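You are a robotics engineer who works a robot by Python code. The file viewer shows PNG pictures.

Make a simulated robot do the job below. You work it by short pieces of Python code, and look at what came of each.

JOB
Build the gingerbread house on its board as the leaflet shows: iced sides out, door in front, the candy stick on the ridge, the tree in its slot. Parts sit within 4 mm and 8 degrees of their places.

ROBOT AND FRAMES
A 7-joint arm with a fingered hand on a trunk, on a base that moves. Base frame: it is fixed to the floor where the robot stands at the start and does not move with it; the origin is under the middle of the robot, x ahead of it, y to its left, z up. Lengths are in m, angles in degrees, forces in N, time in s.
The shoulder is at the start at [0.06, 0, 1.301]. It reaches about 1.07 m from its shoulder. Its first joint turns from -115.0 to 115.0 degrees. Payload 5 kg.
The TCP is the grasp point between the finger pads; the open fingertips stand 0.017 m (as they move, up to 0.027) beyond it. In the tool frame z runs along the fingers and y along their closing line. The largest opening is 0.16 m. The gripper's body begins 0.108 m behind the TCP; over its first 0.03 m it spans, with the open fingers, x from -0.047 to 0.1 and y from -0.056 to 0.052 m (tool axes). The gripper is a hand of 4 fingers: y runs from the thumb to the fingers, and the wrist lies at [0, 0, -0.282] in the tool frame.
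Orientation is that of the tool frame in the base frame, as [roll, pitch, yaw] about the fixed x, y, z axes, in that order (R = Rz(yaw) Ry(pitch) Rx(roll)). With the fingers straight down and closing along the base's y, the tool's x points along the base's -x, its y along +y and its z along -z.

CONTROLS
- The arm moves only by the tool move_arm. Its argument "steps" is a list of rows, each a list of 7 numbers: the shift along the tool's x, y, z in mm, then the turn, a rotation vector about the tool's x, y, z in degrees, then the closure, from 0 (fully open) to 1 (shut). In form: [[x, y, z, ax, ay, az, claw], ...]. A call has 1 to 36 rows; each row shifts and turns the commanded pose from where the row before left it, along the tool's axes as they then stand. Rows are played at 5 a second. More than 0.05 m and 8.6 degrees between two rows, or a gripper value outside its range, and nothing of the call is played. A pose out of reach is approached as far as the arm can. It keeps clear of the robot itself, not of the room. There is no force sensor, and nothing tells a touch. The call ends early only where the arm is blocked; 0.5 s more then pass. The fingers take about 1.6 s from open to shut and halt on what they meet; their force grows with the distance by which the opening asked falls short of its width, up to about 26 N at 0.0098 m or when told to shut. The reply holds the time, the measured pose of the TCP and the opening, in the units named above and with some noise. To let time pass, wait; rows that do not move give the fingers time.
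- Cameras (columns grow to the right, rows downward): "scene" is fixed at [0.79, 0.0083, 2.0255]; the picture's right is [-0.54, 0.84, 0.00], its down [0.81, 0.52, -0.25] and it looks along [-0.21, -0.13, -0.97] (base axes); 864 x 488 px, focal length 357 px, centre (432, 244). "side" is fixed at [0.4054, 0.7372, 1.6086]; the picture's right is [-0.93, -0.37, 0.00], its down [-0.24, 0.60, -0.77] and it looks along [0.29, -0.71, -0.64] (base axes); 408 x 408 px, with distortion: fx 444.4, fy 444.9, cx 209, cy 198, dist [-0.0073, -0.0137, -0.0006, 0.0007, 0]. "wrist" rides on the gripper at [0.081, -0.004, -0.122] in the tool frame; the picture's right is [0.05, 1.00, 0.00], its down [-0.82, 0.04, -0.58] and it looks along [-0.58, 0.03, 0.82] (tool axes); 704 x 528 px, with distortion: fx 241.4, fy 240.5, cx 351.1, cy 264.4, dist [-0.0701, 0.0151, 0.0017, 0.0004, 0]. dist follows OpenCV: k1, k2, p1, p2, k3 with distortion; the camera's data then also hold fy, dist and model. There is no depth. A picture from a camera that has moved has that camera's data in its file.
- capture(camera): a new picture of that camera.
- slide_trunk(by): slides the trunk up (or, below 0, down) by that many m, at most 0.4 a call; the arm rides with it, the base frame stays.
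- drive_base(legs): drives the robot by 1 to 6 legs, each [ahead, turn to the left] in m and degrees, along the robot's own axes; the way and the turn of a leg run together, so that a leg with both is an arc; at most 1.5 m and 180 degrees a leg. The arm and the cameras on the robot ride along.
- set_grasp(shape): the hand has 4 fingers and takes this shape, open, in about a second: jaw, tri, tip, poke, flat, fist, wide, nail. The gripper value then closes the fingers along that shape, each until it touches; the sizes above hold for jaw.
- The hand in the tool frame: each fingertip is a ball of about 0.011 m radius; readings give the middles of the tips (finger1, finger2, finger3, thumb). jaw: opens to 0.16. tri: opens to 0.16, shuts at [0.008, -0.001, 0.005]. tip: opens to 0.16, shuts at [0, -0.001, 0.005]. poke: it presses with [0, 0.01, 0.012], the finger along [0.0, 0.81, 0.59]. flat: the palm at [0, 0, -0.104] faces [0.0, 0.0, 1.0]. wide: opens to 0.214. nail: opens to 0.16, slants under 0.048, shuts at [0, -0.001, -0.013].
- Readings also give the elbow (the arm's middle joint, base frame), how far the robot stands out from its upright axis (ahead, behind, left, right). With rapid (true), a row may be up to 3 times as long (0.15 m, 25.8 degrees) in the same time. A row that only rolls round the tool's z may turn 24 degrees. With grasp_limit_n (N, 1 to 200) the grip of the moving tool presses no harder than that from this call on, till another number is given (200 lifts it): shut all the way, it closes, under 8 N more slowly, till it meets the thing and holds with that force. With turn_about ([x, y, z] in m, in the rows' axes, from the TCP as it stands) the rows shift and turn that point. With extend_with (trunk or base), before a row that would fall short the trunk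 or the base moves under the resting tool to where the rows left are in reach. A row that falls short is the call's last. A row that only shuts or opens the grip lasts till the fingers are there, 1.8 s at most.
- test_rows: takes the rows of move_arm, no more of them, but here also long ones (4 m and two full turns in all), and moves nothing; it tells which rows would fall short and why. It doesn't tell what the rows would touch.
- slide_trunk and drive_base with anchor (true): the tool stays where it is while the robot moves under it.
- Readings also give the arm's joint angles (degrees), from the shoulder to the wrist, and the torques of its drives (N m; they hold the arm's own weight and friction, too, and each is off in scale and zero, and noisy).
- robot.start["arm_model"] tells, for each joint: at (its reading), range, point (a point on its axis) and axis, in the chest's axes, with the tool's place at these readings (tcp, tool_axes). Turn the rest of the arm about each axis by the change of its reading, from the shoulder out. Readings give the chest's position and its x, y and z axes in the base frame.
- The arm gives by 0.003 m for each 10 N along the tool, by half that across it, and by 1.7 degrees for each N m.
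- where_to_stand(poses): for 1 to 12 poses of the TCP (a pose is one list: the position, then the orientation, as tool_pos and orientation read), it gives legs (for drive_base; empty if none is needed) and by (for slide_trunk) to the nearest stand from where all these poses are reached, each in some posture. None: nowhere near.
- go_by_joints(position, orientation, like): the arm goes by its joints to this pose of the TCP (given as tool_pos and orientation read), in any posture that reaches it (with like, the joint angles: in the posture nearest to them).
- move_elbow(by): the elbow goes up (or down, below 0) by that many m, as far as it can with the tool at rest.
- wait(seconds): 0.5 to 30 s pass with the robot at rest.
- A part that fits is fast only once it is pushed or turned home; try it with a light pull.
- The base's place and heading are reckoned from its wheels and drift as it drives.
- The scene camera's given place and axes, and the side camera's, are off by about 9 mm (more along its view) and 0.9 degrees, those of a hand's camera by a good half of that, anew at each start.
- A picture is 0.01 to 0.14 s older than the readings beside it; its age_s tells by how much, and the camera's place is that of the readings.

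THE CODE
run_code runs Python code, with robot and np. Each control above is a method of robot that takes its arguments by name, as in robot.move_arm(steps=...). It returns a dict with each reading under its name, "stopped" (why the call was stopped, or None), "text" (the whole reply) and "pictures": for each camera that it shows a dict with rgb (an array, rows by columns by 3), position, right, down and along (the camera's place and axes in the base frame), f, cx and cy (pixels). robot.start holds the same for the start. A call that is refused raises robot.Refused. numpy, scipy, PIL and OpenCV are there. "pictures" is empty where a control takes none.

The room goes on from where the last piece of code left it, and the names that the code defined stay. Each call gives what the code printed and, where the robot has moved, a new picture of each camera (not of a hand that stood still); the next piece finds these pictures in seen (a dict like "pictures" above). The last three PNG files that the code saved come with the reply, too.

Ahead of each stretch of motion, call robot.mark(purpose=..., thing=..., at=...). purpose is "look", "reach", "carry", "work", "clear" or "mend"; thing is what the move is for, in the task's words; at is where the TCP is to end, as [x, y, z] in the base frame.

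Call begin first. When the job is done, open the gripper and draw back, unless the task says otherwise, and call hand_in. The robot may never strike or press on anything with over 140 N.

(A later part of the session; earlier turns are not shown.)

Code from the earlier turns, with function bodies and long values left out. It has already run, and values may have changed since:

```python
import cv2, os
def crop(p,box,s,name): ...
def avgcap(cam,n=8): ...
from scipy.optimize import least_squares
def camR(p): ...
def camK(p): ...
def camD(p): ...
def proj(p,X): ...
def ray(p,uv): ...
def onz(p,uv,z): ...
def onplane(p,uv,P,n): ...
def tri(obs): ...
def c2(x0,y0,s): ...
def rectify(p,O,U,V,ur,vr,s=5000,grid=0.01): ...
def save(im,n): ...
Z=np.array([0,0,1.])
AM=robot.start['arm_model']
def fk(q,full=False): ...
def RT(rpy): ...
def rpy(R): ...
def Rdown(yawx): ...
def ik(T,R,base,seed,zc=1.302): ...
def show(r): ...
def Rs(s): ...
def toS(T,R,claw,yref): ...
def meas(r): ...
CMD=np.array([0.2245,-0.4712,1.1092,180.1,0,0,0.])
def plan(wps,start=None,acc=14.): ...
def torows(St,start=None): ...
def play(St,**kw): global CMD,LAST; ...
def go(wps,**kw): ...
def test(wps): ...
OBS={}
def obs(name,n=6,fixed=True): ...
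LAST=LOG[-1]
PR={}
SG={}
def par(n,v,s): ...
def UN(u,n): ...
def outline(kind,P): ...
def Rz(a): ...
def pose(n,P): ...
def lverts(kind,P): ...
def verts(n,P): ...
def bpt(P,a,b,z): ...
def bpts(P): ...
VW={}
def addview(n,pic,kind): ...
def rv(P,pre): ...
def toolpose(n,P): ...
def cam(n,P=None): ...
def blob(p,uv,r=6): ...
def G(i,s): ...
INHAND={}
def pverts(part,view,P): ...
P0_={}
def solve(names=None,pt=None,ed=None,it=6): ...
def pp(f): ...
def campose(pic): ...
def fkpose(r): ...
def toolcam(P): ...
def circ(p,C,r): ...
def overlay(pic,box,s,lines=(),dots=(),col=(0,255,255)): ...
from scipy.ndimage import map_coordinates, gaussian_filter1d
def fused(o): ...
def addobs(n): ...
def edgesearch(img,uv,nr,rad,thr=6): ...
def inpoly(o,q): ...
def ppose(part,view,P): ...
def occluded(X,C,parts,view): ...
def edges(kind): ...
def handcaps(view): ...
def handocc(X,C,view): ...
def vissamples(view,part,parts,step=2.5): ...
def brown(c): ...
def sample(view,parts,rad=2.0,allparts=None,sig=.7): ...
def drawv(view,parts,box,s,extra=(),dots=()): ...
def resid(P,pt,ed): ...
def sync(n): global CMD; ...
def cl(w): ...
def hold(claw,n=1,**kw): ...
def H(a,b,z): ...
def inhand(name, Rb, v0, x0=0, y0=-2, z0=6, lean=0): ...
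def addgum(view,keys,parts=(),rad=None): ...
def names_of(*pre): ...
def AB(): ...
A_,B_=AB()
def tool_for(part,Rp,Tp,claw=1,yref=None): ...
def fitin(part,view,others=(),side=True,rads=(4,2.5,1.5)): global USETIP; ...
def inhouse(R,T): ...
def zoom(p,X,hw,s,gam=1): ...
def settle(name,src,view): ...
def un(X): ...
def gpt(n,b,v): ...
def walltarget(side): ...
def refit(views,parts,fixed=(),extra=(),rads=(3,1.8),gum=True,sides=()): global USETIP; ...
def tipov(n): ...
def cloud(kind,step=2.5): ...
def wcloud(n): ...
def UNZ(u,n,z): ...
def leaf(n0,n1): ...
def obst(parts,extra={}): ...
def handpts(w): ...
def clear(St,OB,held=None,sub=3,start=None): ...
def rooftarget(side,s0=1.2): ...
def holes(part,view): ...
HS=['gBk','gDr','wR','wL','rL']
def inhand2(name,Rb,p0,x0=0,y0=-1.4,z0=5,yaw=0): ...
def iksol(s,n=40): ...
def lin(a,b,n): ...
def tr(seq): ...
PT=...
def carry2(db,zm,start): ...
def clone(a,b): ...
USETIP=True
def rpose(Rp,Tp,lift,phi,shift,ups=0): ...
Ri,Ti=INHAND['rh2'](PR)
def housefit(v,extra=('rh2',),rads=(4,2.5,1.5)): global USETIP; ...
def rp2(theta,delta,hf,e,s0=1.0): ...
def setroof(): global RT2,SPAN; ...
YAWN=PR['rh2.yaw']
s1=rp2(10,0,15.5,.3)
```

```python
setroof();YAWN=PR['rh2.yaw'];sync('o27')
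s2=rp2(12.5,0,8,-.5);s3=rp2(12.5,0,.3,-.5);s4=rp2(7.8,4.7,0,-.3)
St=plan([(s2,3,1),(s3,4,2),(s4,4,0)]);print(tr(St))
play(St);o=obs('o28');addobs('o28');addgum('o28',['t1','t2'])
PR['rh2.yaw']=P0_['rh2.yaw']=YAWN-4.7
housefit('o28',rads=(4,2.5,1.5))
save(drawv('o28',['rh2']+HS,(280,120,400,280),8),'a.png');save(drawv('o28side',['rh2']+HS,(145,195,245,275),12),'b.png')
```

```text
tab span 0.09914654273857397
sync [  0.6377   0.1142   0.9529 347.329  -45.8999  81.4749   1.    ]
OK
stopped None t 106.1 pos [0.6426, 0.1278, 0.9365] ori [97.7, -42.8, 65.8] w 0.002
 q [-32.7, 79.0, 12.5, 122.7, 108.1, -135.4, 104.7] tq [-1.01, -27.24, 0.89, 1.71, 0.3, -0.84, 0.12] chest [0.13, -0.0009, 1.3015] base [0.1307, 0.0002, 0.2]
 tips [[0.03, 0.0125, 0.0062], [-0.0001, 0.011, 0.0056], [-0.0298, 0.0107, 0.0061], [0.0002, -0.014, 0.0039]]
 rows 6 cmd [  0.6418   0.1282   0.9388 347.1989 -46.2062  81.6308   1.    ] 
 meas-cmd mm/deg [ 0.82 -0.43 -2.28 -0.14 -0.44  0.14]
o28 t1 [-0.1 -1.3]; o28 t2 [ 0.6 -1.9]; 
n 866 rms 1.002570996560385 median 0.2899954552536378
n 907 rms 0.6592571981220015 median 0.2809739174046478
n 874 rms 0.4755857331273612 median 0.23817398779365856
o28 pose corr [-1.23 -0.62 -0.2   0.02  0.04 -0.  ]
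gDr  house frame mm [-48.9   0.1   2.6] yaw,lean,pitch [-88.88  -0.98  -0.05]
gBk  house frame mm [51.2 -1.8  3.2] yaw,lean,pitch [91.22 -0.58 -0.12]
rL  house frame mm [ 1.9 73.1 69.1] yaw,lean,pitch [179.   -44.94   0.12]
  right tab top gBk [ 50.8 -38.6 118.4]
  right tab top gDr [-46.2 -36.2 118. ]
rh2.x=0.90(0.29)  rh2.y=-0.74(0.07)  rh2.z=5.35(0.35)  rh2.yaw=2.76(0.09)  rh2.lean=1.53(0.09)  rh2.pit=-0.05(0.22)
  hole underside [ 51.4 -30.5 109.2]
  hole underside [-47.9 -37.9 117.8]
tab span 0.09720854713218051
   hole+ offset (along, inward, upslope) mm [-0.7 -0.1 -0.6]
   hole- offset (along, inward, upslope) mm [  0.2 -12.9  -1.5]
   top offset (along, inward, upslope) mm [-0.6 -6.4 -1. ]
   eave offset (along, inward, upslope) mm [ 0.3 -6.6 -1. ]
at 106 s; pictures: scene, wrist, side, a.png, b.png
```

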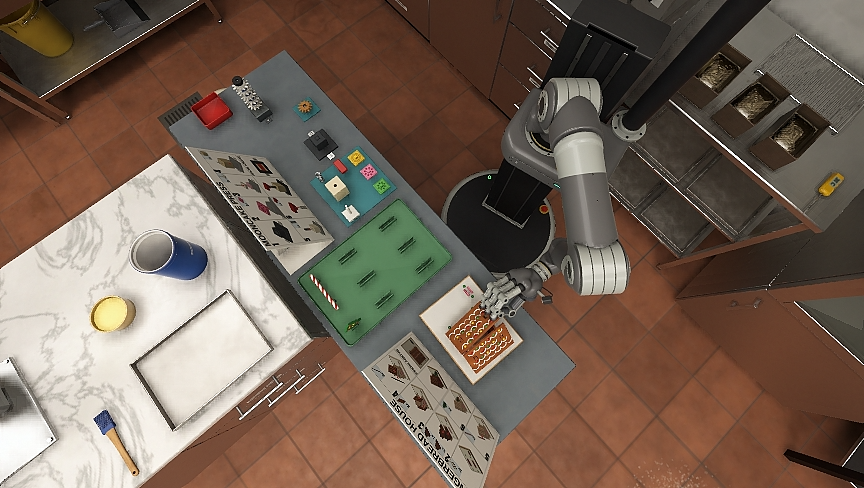

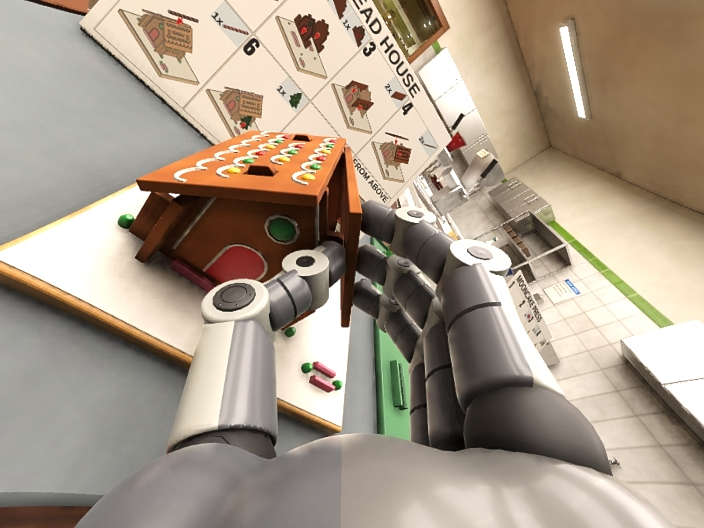

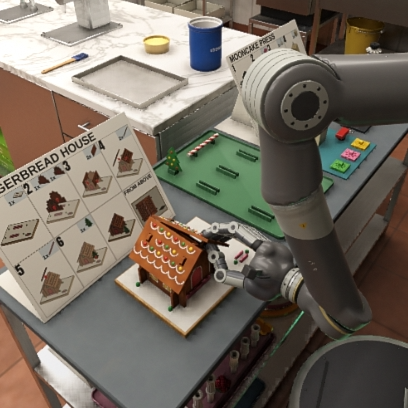

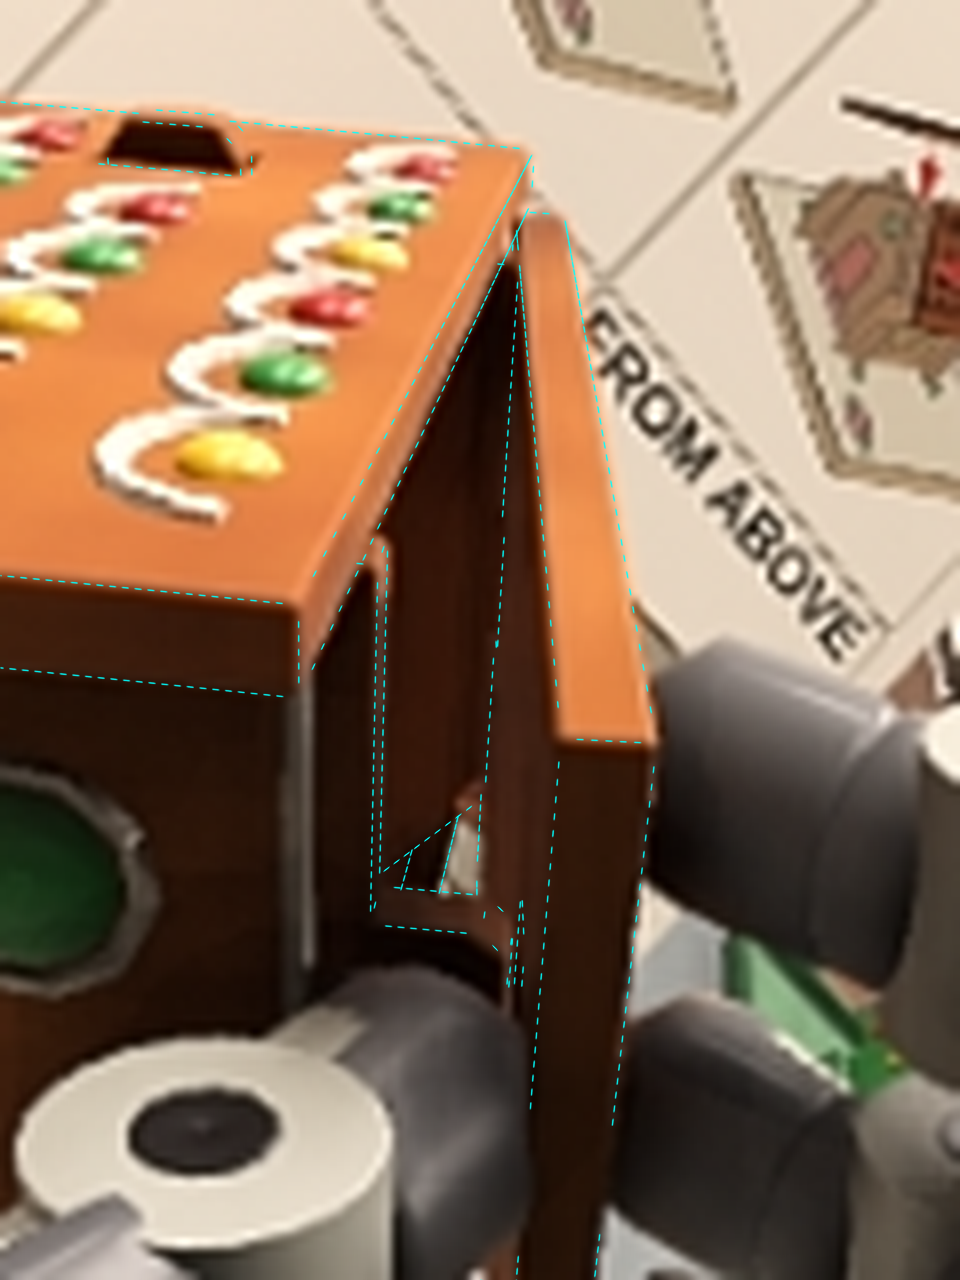

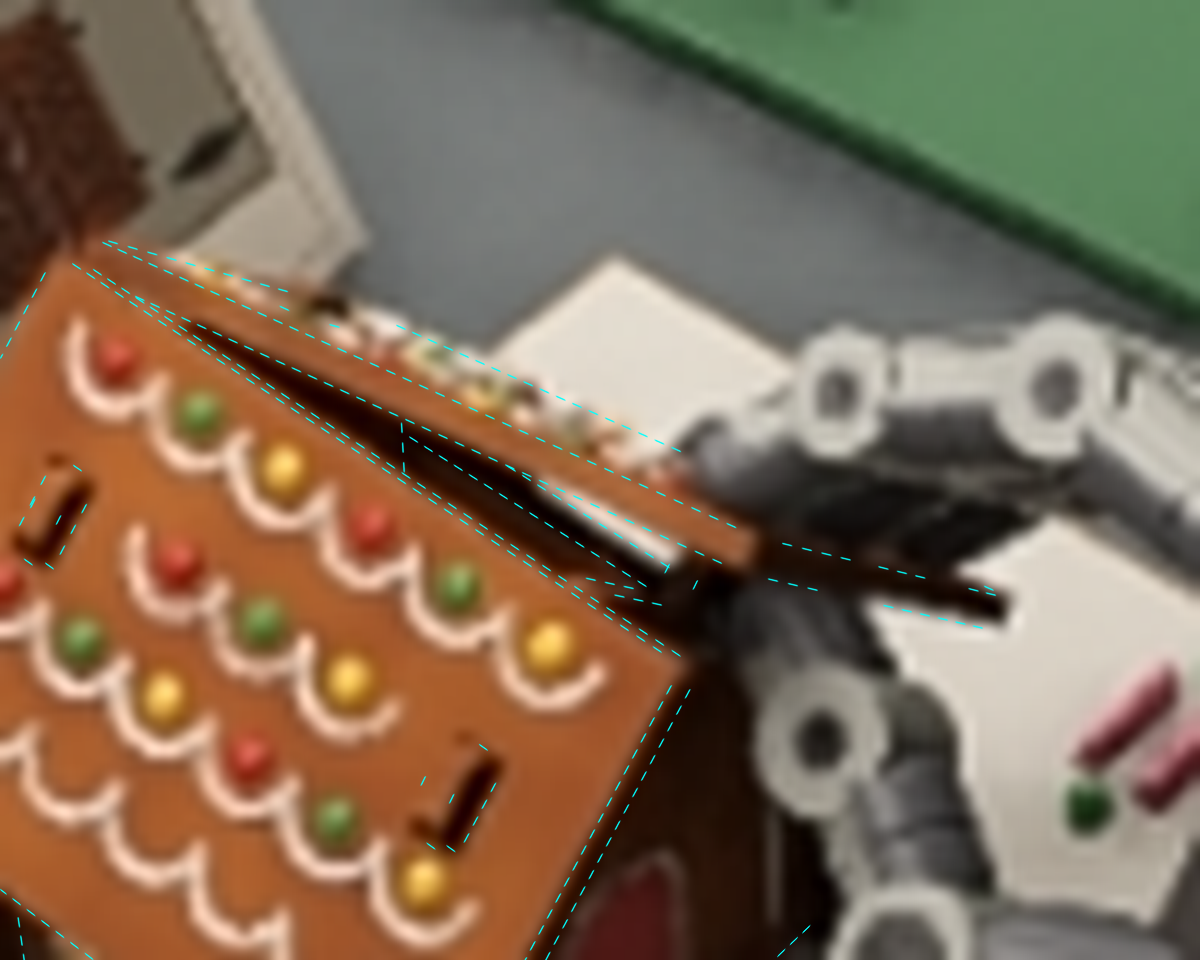

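```python
for v in('o28',):
    R,T=toolpose(v,PR);th=R@VW[v]['tips'][3]+T;Rg,Tg=pose('gDr',PR);print('thumb in door gable frame',np.round(Rg.T@(th-Tg)*1000,1))
    Rr,Tr=ppose('rh2',v,PR)
    for u in(-PR['ru1'],-PR['ru2']):print('near hole rim in gable frame',np.round(Rg.T@(Rr@np.array([u,3.2,60])/1000+Tr-Tg)*1000,1))
    print('nail',np.round(Rg.T@(R@(VW[v]['tips'][3]+[0,-.003,.017])+T-Tg)*1000,1))
def shift(v1,v2,box,c='side'):
    f=lambda v:cv2.cvtColor(OBS[v][c]['rgb'],cv2.COLOR_RGB2GRAY).astype(np.float32)
    a,b=f(v1),f(v2);x0,y0,x1,y1=box;yy,xx=np.mgrid[y0:y1,x0:x1];t=a[y0:y1,x0:x1]
    def r(p):s=map_coordinates(b,[yy+p[1],xx+p[0]],order=3);return ((s-s.mean())/s.std()-(t-t.mean())/t.std()).ravel()
    return least_squares(r,[0,0],diff_step=None,x_scale=.1).x
X=H(0,40,100);J=np.c_[(proj(cam('D0'),X+A_*.001)-proj(cam('D0'),X))[0],(proj(cam('D0'),X+(B_-Z)*.000707)-proj(cam('D0'),X))[0]]
for v in('o23','o24','o25','o26','o27','o28'):print(v,'left panel moved (back, downslope) mm',np.linalg.solve(J,shift('o20',v,(150,235,178,265))))
```

```text
thumb in door gable frame [ 31.3 -21.3 110. ]
near hole rim in gable frame [ 37.8   3.6 114.7]
near hole rim in gable frame [ 38.4  -7.  115.4]
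nail [ 29.7  -4.5 106.4]
o23 left panel moved (back, downslope) mm [-0.0081 -0.0112]
o24 left panel moved (back, downslope) mm [ 1.8983 -0.0517]
o25 left panel moved (back, downslope) mm [3.5737 0.7152]
o26 left panel moved (back, downslope) mm [2.014  0.5891]
o27 left panel moved (back, downslope) mm [1.0756 0.6618]
o28 left panel moved (back, downslope) mm [1.9157 0.613 ]
at 106 s; pictures: none, as the robot has not moved
```

```python
import inspect
from PIL import Image
for c in ['wrist','side','scene']:
    r=robot.capture(camera=c); im=r['pictures'][c]['rgb']
    Image.fromarray(im).resize((im.shape[1]*2,im.shape[0]*2),Image.LANCZOS).save('/tmp/now_%s.png'%c)
print(r['text'])
```

```text
taken
at 106 s; pictures: now_wrist.png, now_side.png, now_scene.png
```

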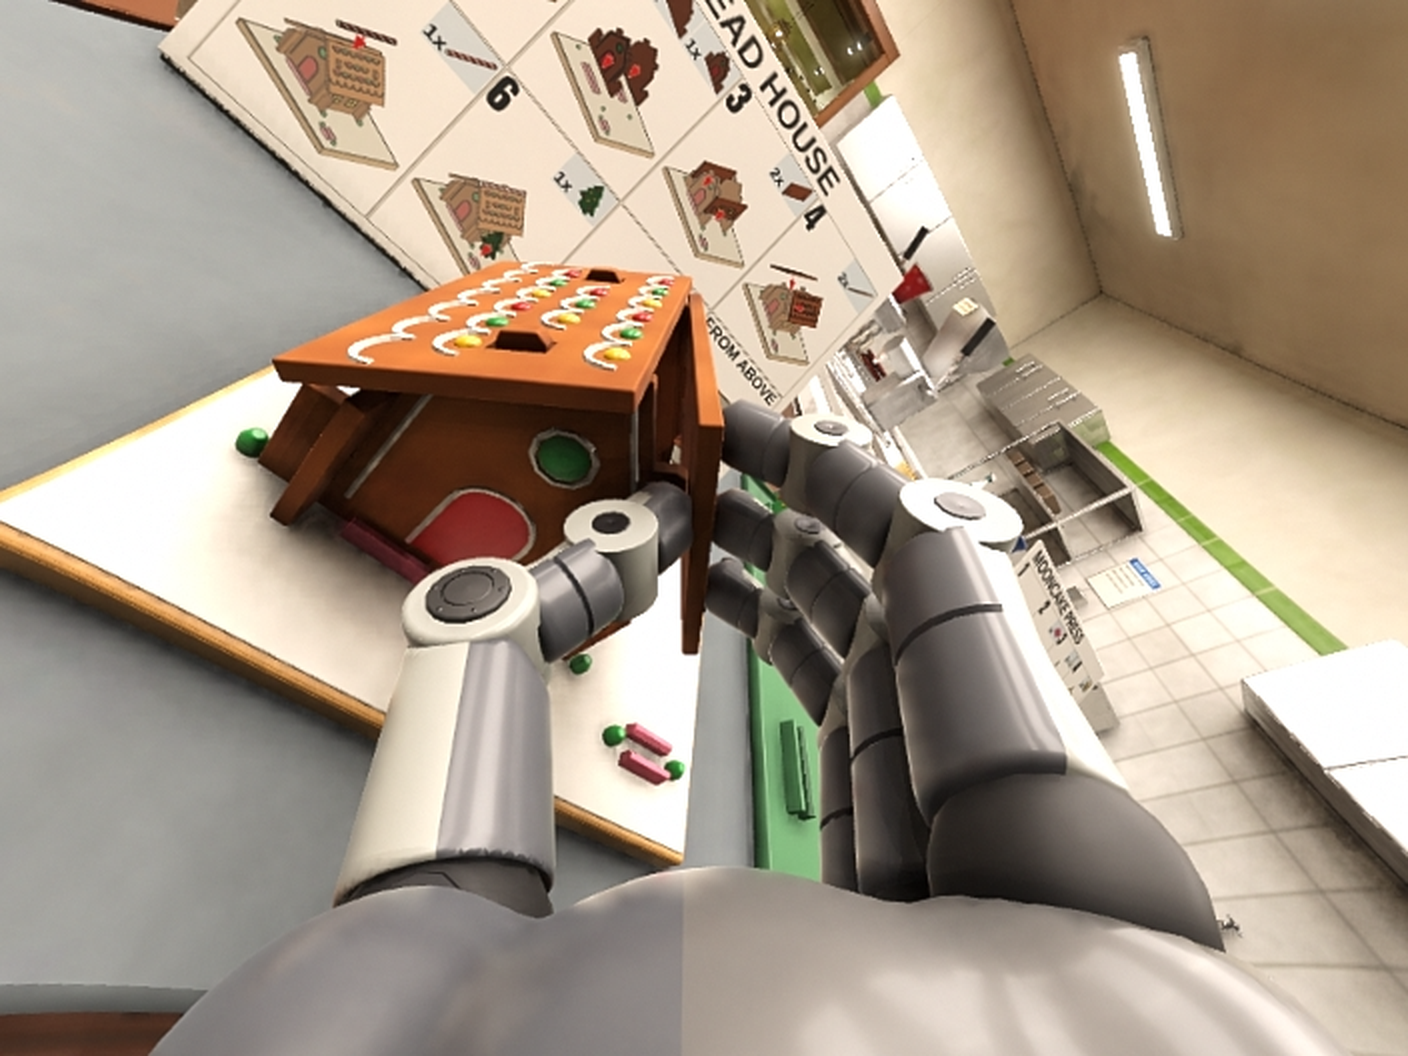

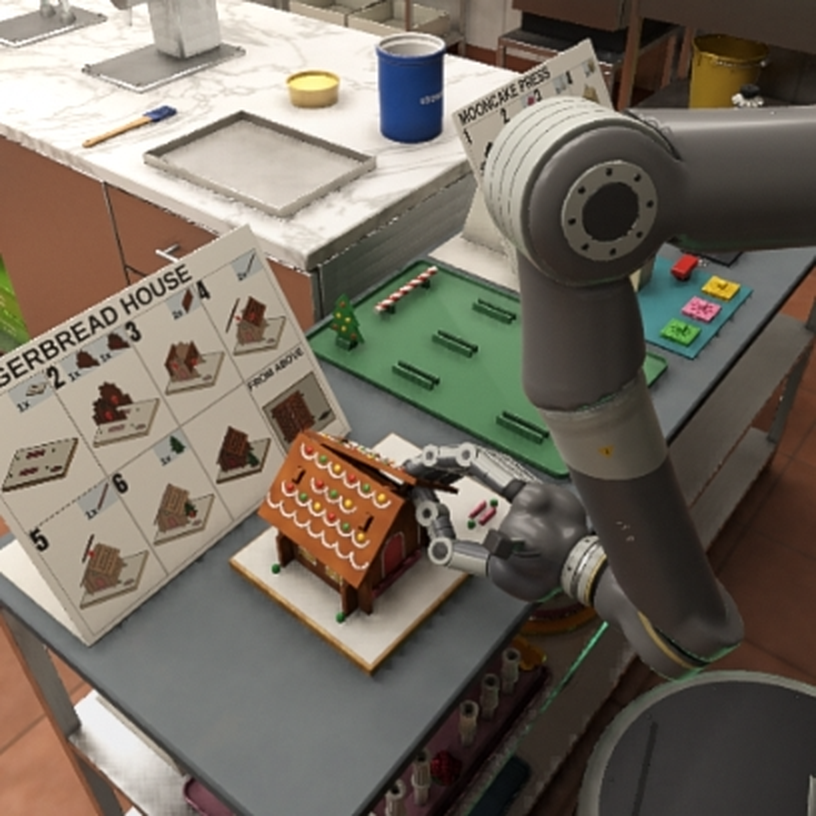

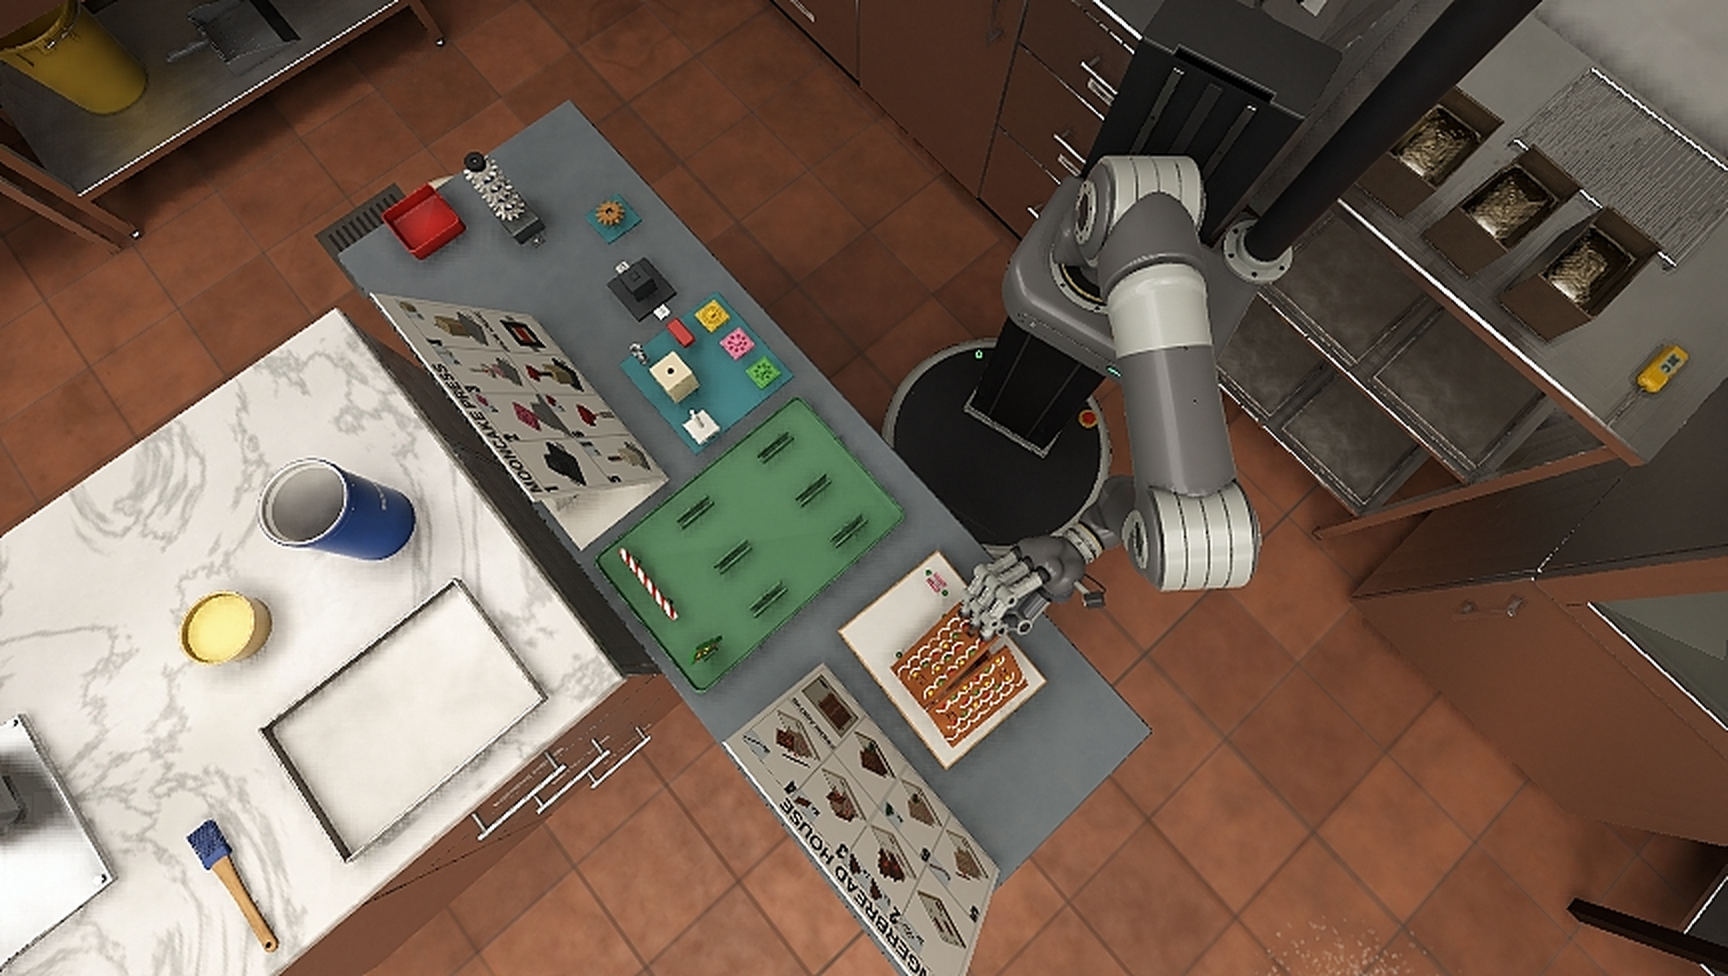

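```python
pp(lambda k:k.startswith(('rh2.','gBk.','gDr.','rL.','o28:')))
print(YAWN,SPAN)
show(LAST)
print(meas(LAST)-CMD)
R,T=toolpose('o28',PR);print(toS(T,R,1,347))
```

```text
gBk.x=769.78(0.75)  gBk.y=127.19(0.43)  gBk.dz=3.17(0.27)  gBk.yaw=72.94(0.43)  gBk.lean=-0.58(0.74)  gBk.pit=-0.12(0.10)  gDr.x=675.40(0.28)  gDr.y=160.41(0.14)  gDr.dz=2.64(0.21)  gDr.yaw=-107.16(0.16)  gDr.lean=-0.98(0.27)  gDr.pit=-0.05(0.08)  rL.x=746.50(0.28)  rL.y=213.76(0.17)  rL.dz=69.13(0.23)  rL.yaw=160.71(0.13)  rL.lean=-44.94(0.12)  rL.pit=0.12(0.17)  rh2.x=0.90(0.29)  rh2.y=-0.74(0.07)  rh2.z=5.35(0.35)  rh2.yaw=2.76(0.09)  rh2.lean=1.53(0.09)  rh2.pit=-0.05(0.22)  o28:0=-1.23(0.19)  o28:1=-0.62(0.11)  o28:2=-0.20(0.19)  o28:3=0.02(0.06)  o28:4=0.04(0.07)  o28:5=-0.00(0.06)
7.8726821155762226 99.13419573947402
stopped None t 106.1 pos [0.6426, 0.1278, 0.9365] ori [97.7, -42.8, 65.8] w 0.002
 q [-32.7, 79.0, 12.5, 122.7, 108.1, -135.4, 104.7] tq [-1.01, -27.24, 0.89, 1.71, 0.3, -0.84, 0.12] chest [0.13, -0.0009, 1.3015] base [0.1307, 0.0002, 0.2]
 tips [[0.03, 0.0125, 0.0062], [-0.0001, 0.011, 0.0056], [-0.0298, 0.0107, 0.0061], [0.0002, -0.014, 0.0039]]
[ 0.0008 -0.0004 -0.0023 -0.1444 -0.4388  0.1361  0.    ]
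[  0.6417   0.1281   0.9377 347.0875 -46.5056  81.7396   1.    ]
at 106 s; pictures: none, as the robot has not moved
```

```python
sync('o28');setroof()
def rep(s,delta):
    y0=PR['rh2.yaw'];PR['rh2.yaw']=YAWN-delta
    Ri,Ti=INHAND['rh2'](PR);PR['rh2.yaw']=y0
    R=Rs(s);Rp=R@Ri;Tp=R@Ti+s[:3]
    Rg,Tg=pose('gDr',PR);n=Rg[:,1]*np.sign(Rg[:,1]@A_)
    f=lambda X:(X-Tg)@n*1000
    rims=[f(Rp@np.array([u,3.2,60])/1000+Tp) for u in(-44.5,-55.2)]
    th=R@np.array([0.0002,-0.014,0.0039])+s[:3]
    Rn,Tn=RT2
    hn=(Rn.T@(Rp@np.array([-50,3.3,60])/1000+Tp-Tn)-np.array([-50,3.3,60])/1000)*1000
    hf=(Rn.T@(Rp@np.array([50,3.3,60])/1000+Tp-Tn)-np.array([50,3.3,60])/1000)*1000
    print('rims',np.round(rims,1),'thumb',round(f(th),1),'near',np.round(hn,1),'far',np.round(hf,1),'d',np.round(np.r_[np.array([A_,B_,[0,0,1]])@(s-CMD)[:3]*1000,(s-CMD)[3:6]],2))
rep(CMD,YAWN-PR['rh2.yaw'])
for th,de,e in[(7.4,5.1,0),(-7.4,5.1,0),(-5.5,9,0),(5.5,9,0),(0,12.5,0),(0,15,0)]:
    print(th,de,e,end=' ');rep(rp2(th,de,0,e),de)
```

```text
sync [  0.6417   0.1281   0.9377 347.0875 -46.5056  81.7396   1.    ]
tab span 0.09720854713218051
rims [ 3.7 -7. ] thumb -21.3 near [  0.2 -12.9  -0.5] far [-0.7 -0.1  0.4] d [0. 0. 0. 0. 0. 0.]
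7.4 5.1 0 rims [ 2.6 -8.1] thumb -22.4 near [ -0.9 -12.9  -0. ] far [-1.8 -0.  -0. ] d [-1.08  0.5   0.41 -0.02  0.16 -0.46]
-7.4 5.1 0 rims [ 4.5 -6.1] thumb -17.7 near [-0.1 12.8 -0. ] far [-0.9 -0.  -0. ] d [ -0.76  22.94 -22.04 -21.35   0.89  14.57]
-5.5 9 0 rims [ 3.9 -6.7] thumb -19.6 near [-0.6  9.6 -0. ] far [-1. -0.  0.] d [ -1.25  19.83 -18.9  -13.07   0.14   8.66]
5.5 9 0 rims [ 2.5 -8.2] thumb -23.2 near [-1.2 -9.6  0. ] far [-1.6 -0.   0. ] d [-1.42  3.13 -2.2   2.86  0.36 -2.59]
0 12.5 0 rims [ 2.7 -7.9] thumb -22.8 near [-1.3  0.  -0. ] far [-1.3 -0.  -0. ] d [ -1.85  11.26 -10.31  -0.02   0.17  -0.66]
0 15 0 rims [ 2.7 -7.9] thumb -23.3 near [-1.3  0.  -0. ] far [-1.3  0.  -0. ] d [ -1.8   11.1  -10.14   3.57   0.44  -3.25]
at 106 s; pictures: none, as the robot has not moved
```

```python
w1=rp2(7.2,7.5,0,1.95);w2=rp2(4.3,10,0,2.0)
rep(w1,7.5);rep(w2,10)
St=plan([(w1,6,2),(w2,2.5,0)]);print(len(St));print(tr(St))
robot.mark(purpose='carry',thing='right roof panel',at=[float(v) for v in w2[:3]])
r=play(St)
obs('o29');addobs('o29')
housefit('o29')
save(drawv('o29',['gDr','gBk','rL','rh2'],(120,110,440,350),4),'/tmp/a.png')
save(np.array(Image.fromarray(OBS['o29']['w']['rgb']).crop((270,120,400,300)).resize((780,1080),Image.LANCZOS)),'/tmp/b.png')
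```

```text
rims [ 4.5 -6.1] thumb -21.0 near [  1.  -12.5   0. ] far [ 0.2 -0.  -0. ] d [ 0.87  0.61  0.27  3.14  0.39 -2.75]
rims [ 4.5 -6.2] thumb -21.2 near [ 0.7 -7.5 -0. ] far [0.4 0.  0. ] d [ 0.39  4.85 -3.95  2.57  0.34 -2.41]
5
OK
stopped None t 107.5 pos [0.6442, 0.1339, 0.9335] ori [100.1, -43.1, 65.2] w 0.002
 q [-31.1, 78.5, 13.4, 123.3, 105.0, -134.4, 102.9] tq [-0.78, -26.41, 1.56, 1.03, 0.04, -0.85, 0.0] chest [0.1299, -0.0009, 1.3013] base [0.1307, 0.0002, 0.2]
 tips [[0.0302, 0.011, 0.0055], [-0.0001, 0.011, 0.0056], [-0.0304, 0.0102, 0.0061], [-0.0002, -0.014, 0.0044]]
 rows 5 cmd [  0.6436   0.1326   0.9337 349.6592 -46.1629  79.3258   1.    ] 
 meas-cmd mm/deg [ 0.55  1.32 -0.23  0.15  0.2   0.06]
n 802 rms 1.1152019100058084 median 0.3857382457751029
n 788 rms 0.7258677641865536 median 0.3355385961369196
n 763 rms 0.5075727274323231 median 0.2649919874764076
o29 pose corr [-0.67 -0.84 -0.29 -0.03  0.05  0.01]
gDr  house frame mm [-48.9  -0.    2.6] yaw,lean,pitch [-88.87  -1.49  -0.04]
gBk  house frame mm [51.5 -1.2  3.1] yaw,lean,pitch [91.04 -1.41 -0.12]
rL  house frame mm [ 2.9 72.9 69.1] yaw,lean,pitch [179.01 -44.87   0.17]
  right tab top gBk [ 49.4 -38.  118.3]
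  right tab top gDr [-45.2 -36.4 117.8]
rh2.x=0.80(0.33)  rh2.y=-1.65(0.08)  rh2.z=5.48(0.38)  rh2.yaw=1.01(0.17)  rh2.lean=0.69(0.12)  rh2.pit=-0.17(0.35)
  hole underside [ 51.6 -25.1 103.6]
  hole underside [-47.7 -32.2 112.7]
tab span 0.0949703009601894
   hole+ offset (along, inward, upslope) mm [-0.4  7.3 -1. ]
   hole- offset (along, inward, upslope) mm [ 0.4 -5.3 -0.8]
   top offset (along, inward, upslope) mm [ 0.1  1.4 -0.9]
   eave offset (along, inward, upslope) mm [-0.   0.3 -0.9]
at 108 s; pictures: scene, wrist, side, a.png, b.png
```

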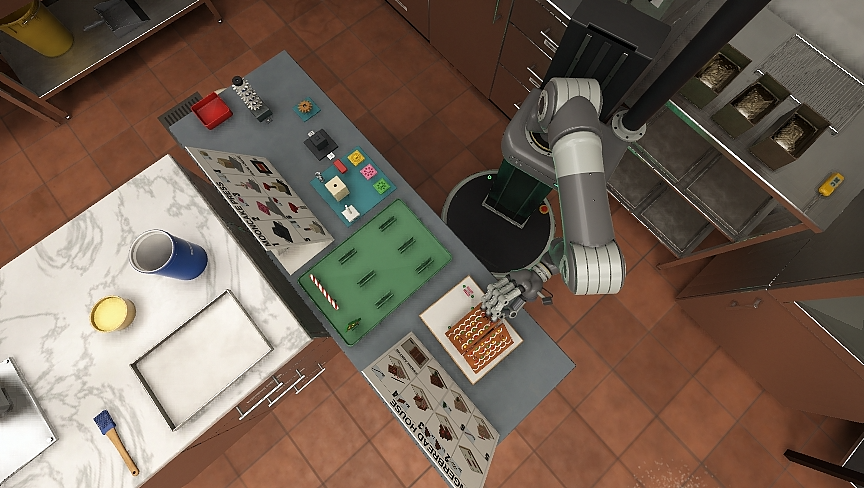

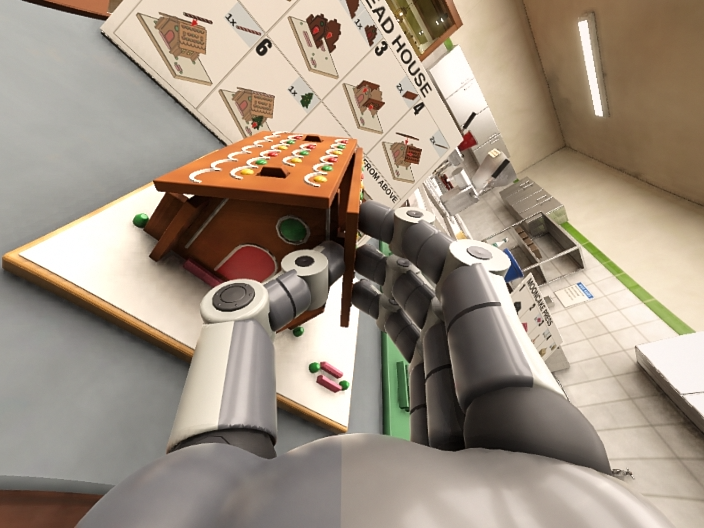

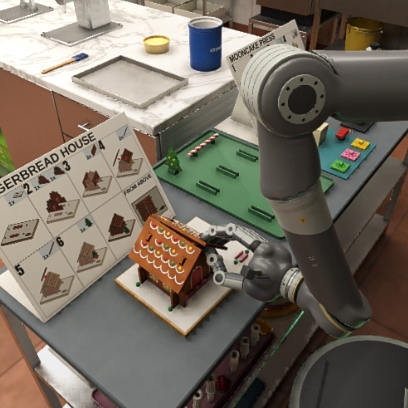

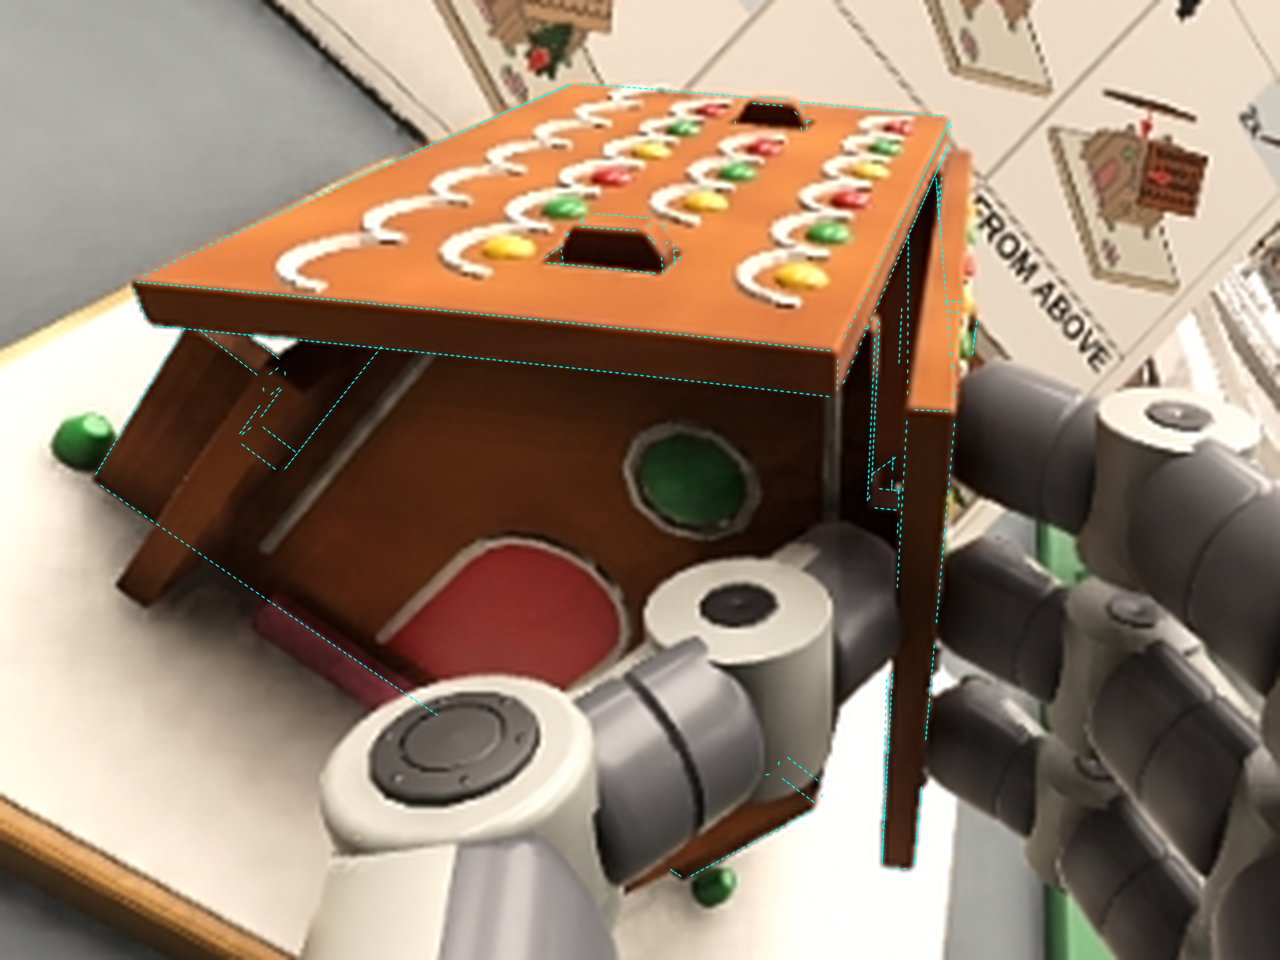

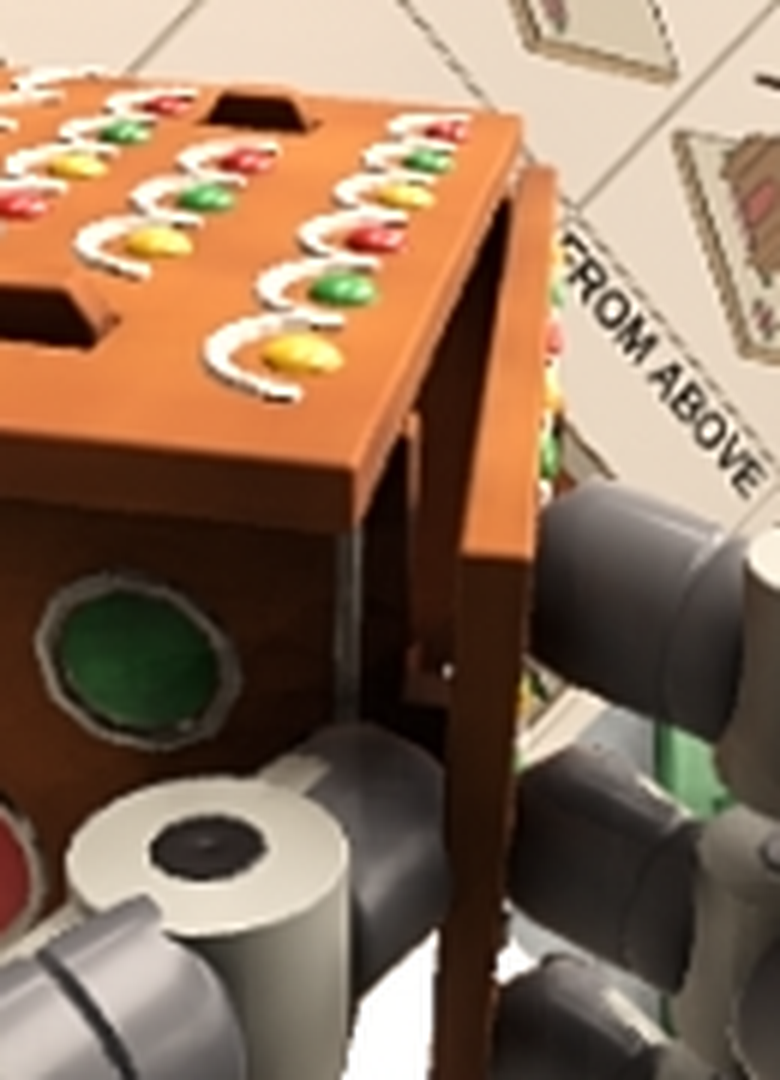

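```python
PR['rh2.yaw']=-3;PR['rh2.y']=-0.6;PR['rh2.lean']=1.5
PR['gBk.lean']=1.0;PR['gBk.x']-=0.5
housefit('o29',rads=(2.5,1.8,1.5))
save(drawv('o29',['gDr','gBk','rL','rh2'],(270,120,400,340),6),'/tmp/a.png')
```

```text
n 856 rms 0.5981329410001391 median 0.2516823349977642
n 853 rms 0.47496236951646414 median 0.22137616484704736
n 840 rms 0.41419653226678366 median 0.20826194444731252
o29 pose corr [-0.79 -0.84 -0.13 -0.03  0.03 -0.  ]
gDr  house frame mm [-48.9  -0.    2.6] yaw,lean,pitch [-88.91  -1.54  -0.01]
gBk  house frame mm [51.2 -1.3  3. ] yaw,lean,pitch [90.84  0.17 -0.12]
rL  house frame mm [ 3.1 72.9 69.2] yaw,lean,pitch [179.05 -44.88   0.29]
  right tab top gBk [ 52.1 -38.1 118.3]
  right tab top gDr [-45.1 -36.4 117.9]
rh2.x=0.96(0.31)  rh2.y=-1.17(0.07)  rh2.z=5.25(0.34)  rh2.yaw=-2.69(0.09)  rh2.lean=0.85(0.11)  rh2.pit=-0.09(0.23)
  hole underside [ 52.2 -30.7 109.7]
  hole underside [-47.7 -33.2 114.2]
tab span 0.09747368042176613
   hole+ offset (along, inward, upslope) mm [-1.  -0.9 -0.7]
   hole- offset (along, inward, upslope) mm [-0.8 -7.1 -0.5]
   top offset (along, inward, upslope) mm [-0.8 -3.6 -0.6]
   eave offset (along, inward, upslope) mm [-1.  -4.5 -0.6]
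at 108 s; pictures: a.png
```

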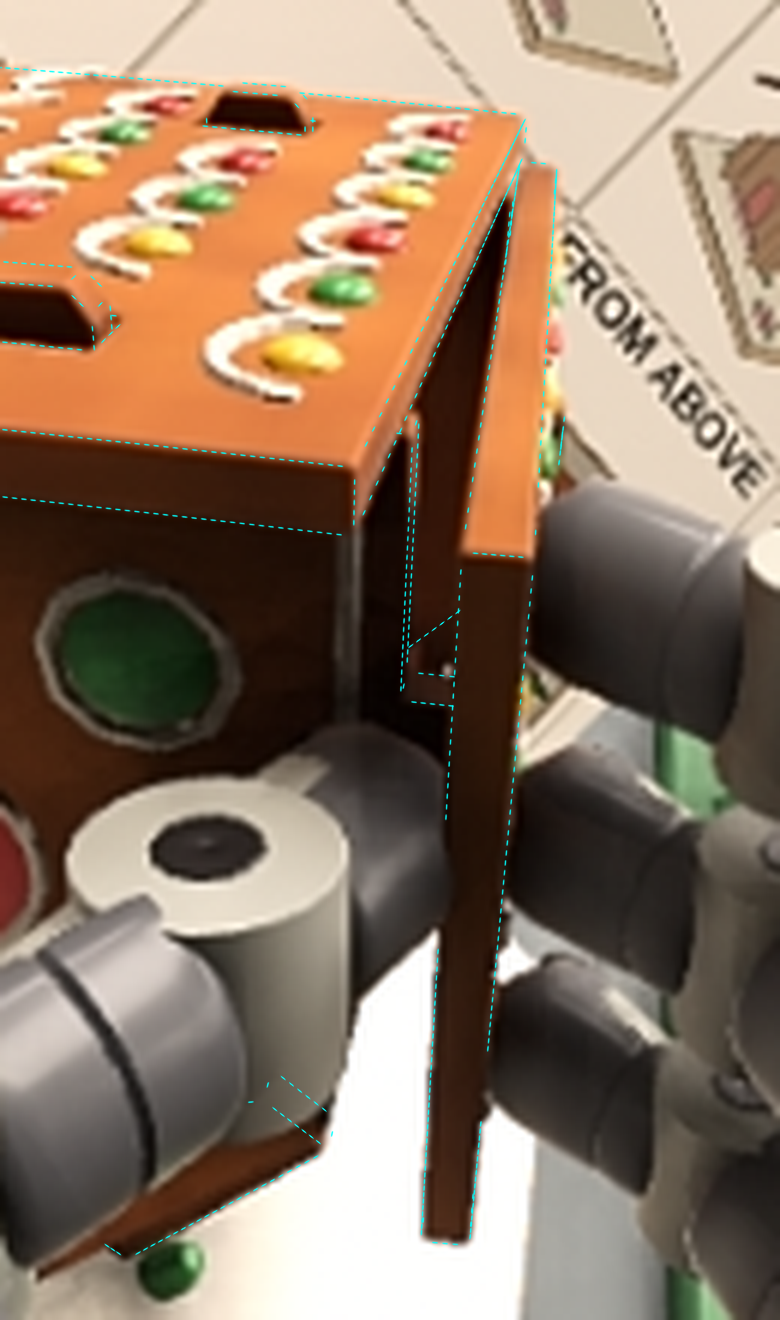

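```python
sync('o29');setroof()
w2=rp2(0,9,-0.3,0)
def centreA(s,delta):
    y0=PR['rh2.yaw'];PR['rh2.yaw']=YAWN-delta
    Ri,Ti=INHAND['rh2'](PR);PR['rh2.yaw']=y0
    R=Rs(s);return (R@Ri@np.array([0,3.2,60])/1000+R@Ti+s[:3]-H(0,0,0))@A_*1000
print(centreA(CMD,YAWN-PR['rh2.yaw']),centreA(w2,9))
w2[:3]+=A_*(0.0-centreA(w2,9))/1000
rep(w2,9)
St=plan([(w2,4,0)]);print(len(St));print(tr(St))
robot.mark(purpose='carry',thing='right roof panel',at=[float(v) for v in w2[:3]])
r=play(St)
obs('o30');addobs('o30')
PR['rh2.yaw']=YAWN-9;PR['gDr.lean']=-.7;PR['rL.x']-=1.0;PR['rL.y']+=.35
housefit('o30',rads=(2.5,1.8,1.5))
save(drawv('o30',['gDr','gBk','rL','rh2'],(120,110,440,350),4),'/tmp/a.png')
```

```text
sync [  0.6435   0.1329   0.9338 349.7381 -45.9924  79.3904   1.    ]
tab span 0.09747368042176613
2.385051673579425 2.0800630170877996
rims [ 1.  -9.7] thumb -23.7 near [-3.3  0.3 -0. ] far [-3.3  0.3 -0. ] d [-2.81  5.88 -6.72 -7.34  0.16  5.36]
8
OK
stopped None t 109.3 pos [0.643, 0.1391, 0.9282] ori [95.0, -43.9, 64.9] w 0.002
 q [-35.5, 81.2, 12.2, 117.6, 112.2, -134.5, 104.2] tq [-0.74, -25.9, 0.51, 0.99, 0.13, -0.71, 0.06] chest [0.1296, -0.0008, 1.3014] base [0.1307, 0.0002, 0.2]
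 tips [[0.0302, 0.011, 0.0055], [-0.0001, 0.011, 0.0056], [-0.0304, 0.0102, 0.0061], [-0.0002, -0.014, 0.0044]]
 rows 8 cmd [  0.6427   0.1393   0.9271 342.3985 -45.8372  84.7516   1.    ] 
 meas-cmd mm/deg [ 0.3  -0.24  1.1  -0.31 -0.04  0.07]
n 859 rms 0.5791226603519679 median 0.2525438743924182
n 900 rms 0.46927416839989183 median 0.24569484016730303
n 917 rms 0.43891350041152455 median 0.24950941663942153
o30 pose corr [-0.67 -0.53 -0.49 -0.07  0.01  0.  ]
gDr  house frame mm [-48.6  -0.1   2.8] yaw,lean,pitch [-89.02  -0.07   0.05]
gBk  house frame mm [51.4 -1.9  3. ] yaw,lean,pitch [90.67 -1.01 -0.16]
rL  house frame mm [ 0.7 72.9 69.2] yaw,lean,pitch [179.   -44.87  -0.02]
  right tab top gBk [ 49.8 -38.7 118.1]
  right tab top gDr [-47.8 -36.7 118.1]
rh2.x=0.95(0.30)  rh2.y=-1.17(0.06)  rh2.z=5.27(0.34)  rh2.yaw=-0.80(0.07)  rh2.lean=1.16(0.09)  rh2.pit=-0.21(0.23)
  hole underside [ 50.1 -30.6 109.4]
  hole underside [-49.9 -29.1 109.4]
tab span 0.09786664774258934
   hole+ offset (along, inward, upslope) mm [-0.8 -0.2 -0.5]
   hole- offset (along, inward, upslope) mm [-0.8 -0.6 -0.8]
   top offset (along, inward, upslope) mm [-0.9 -0.5 -0.6]
   eave offset (along, inward, upslope) mm [-0.6 -0.2 -0.6]
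at 109 s; pictures: scene, wrist, side, a.png
```

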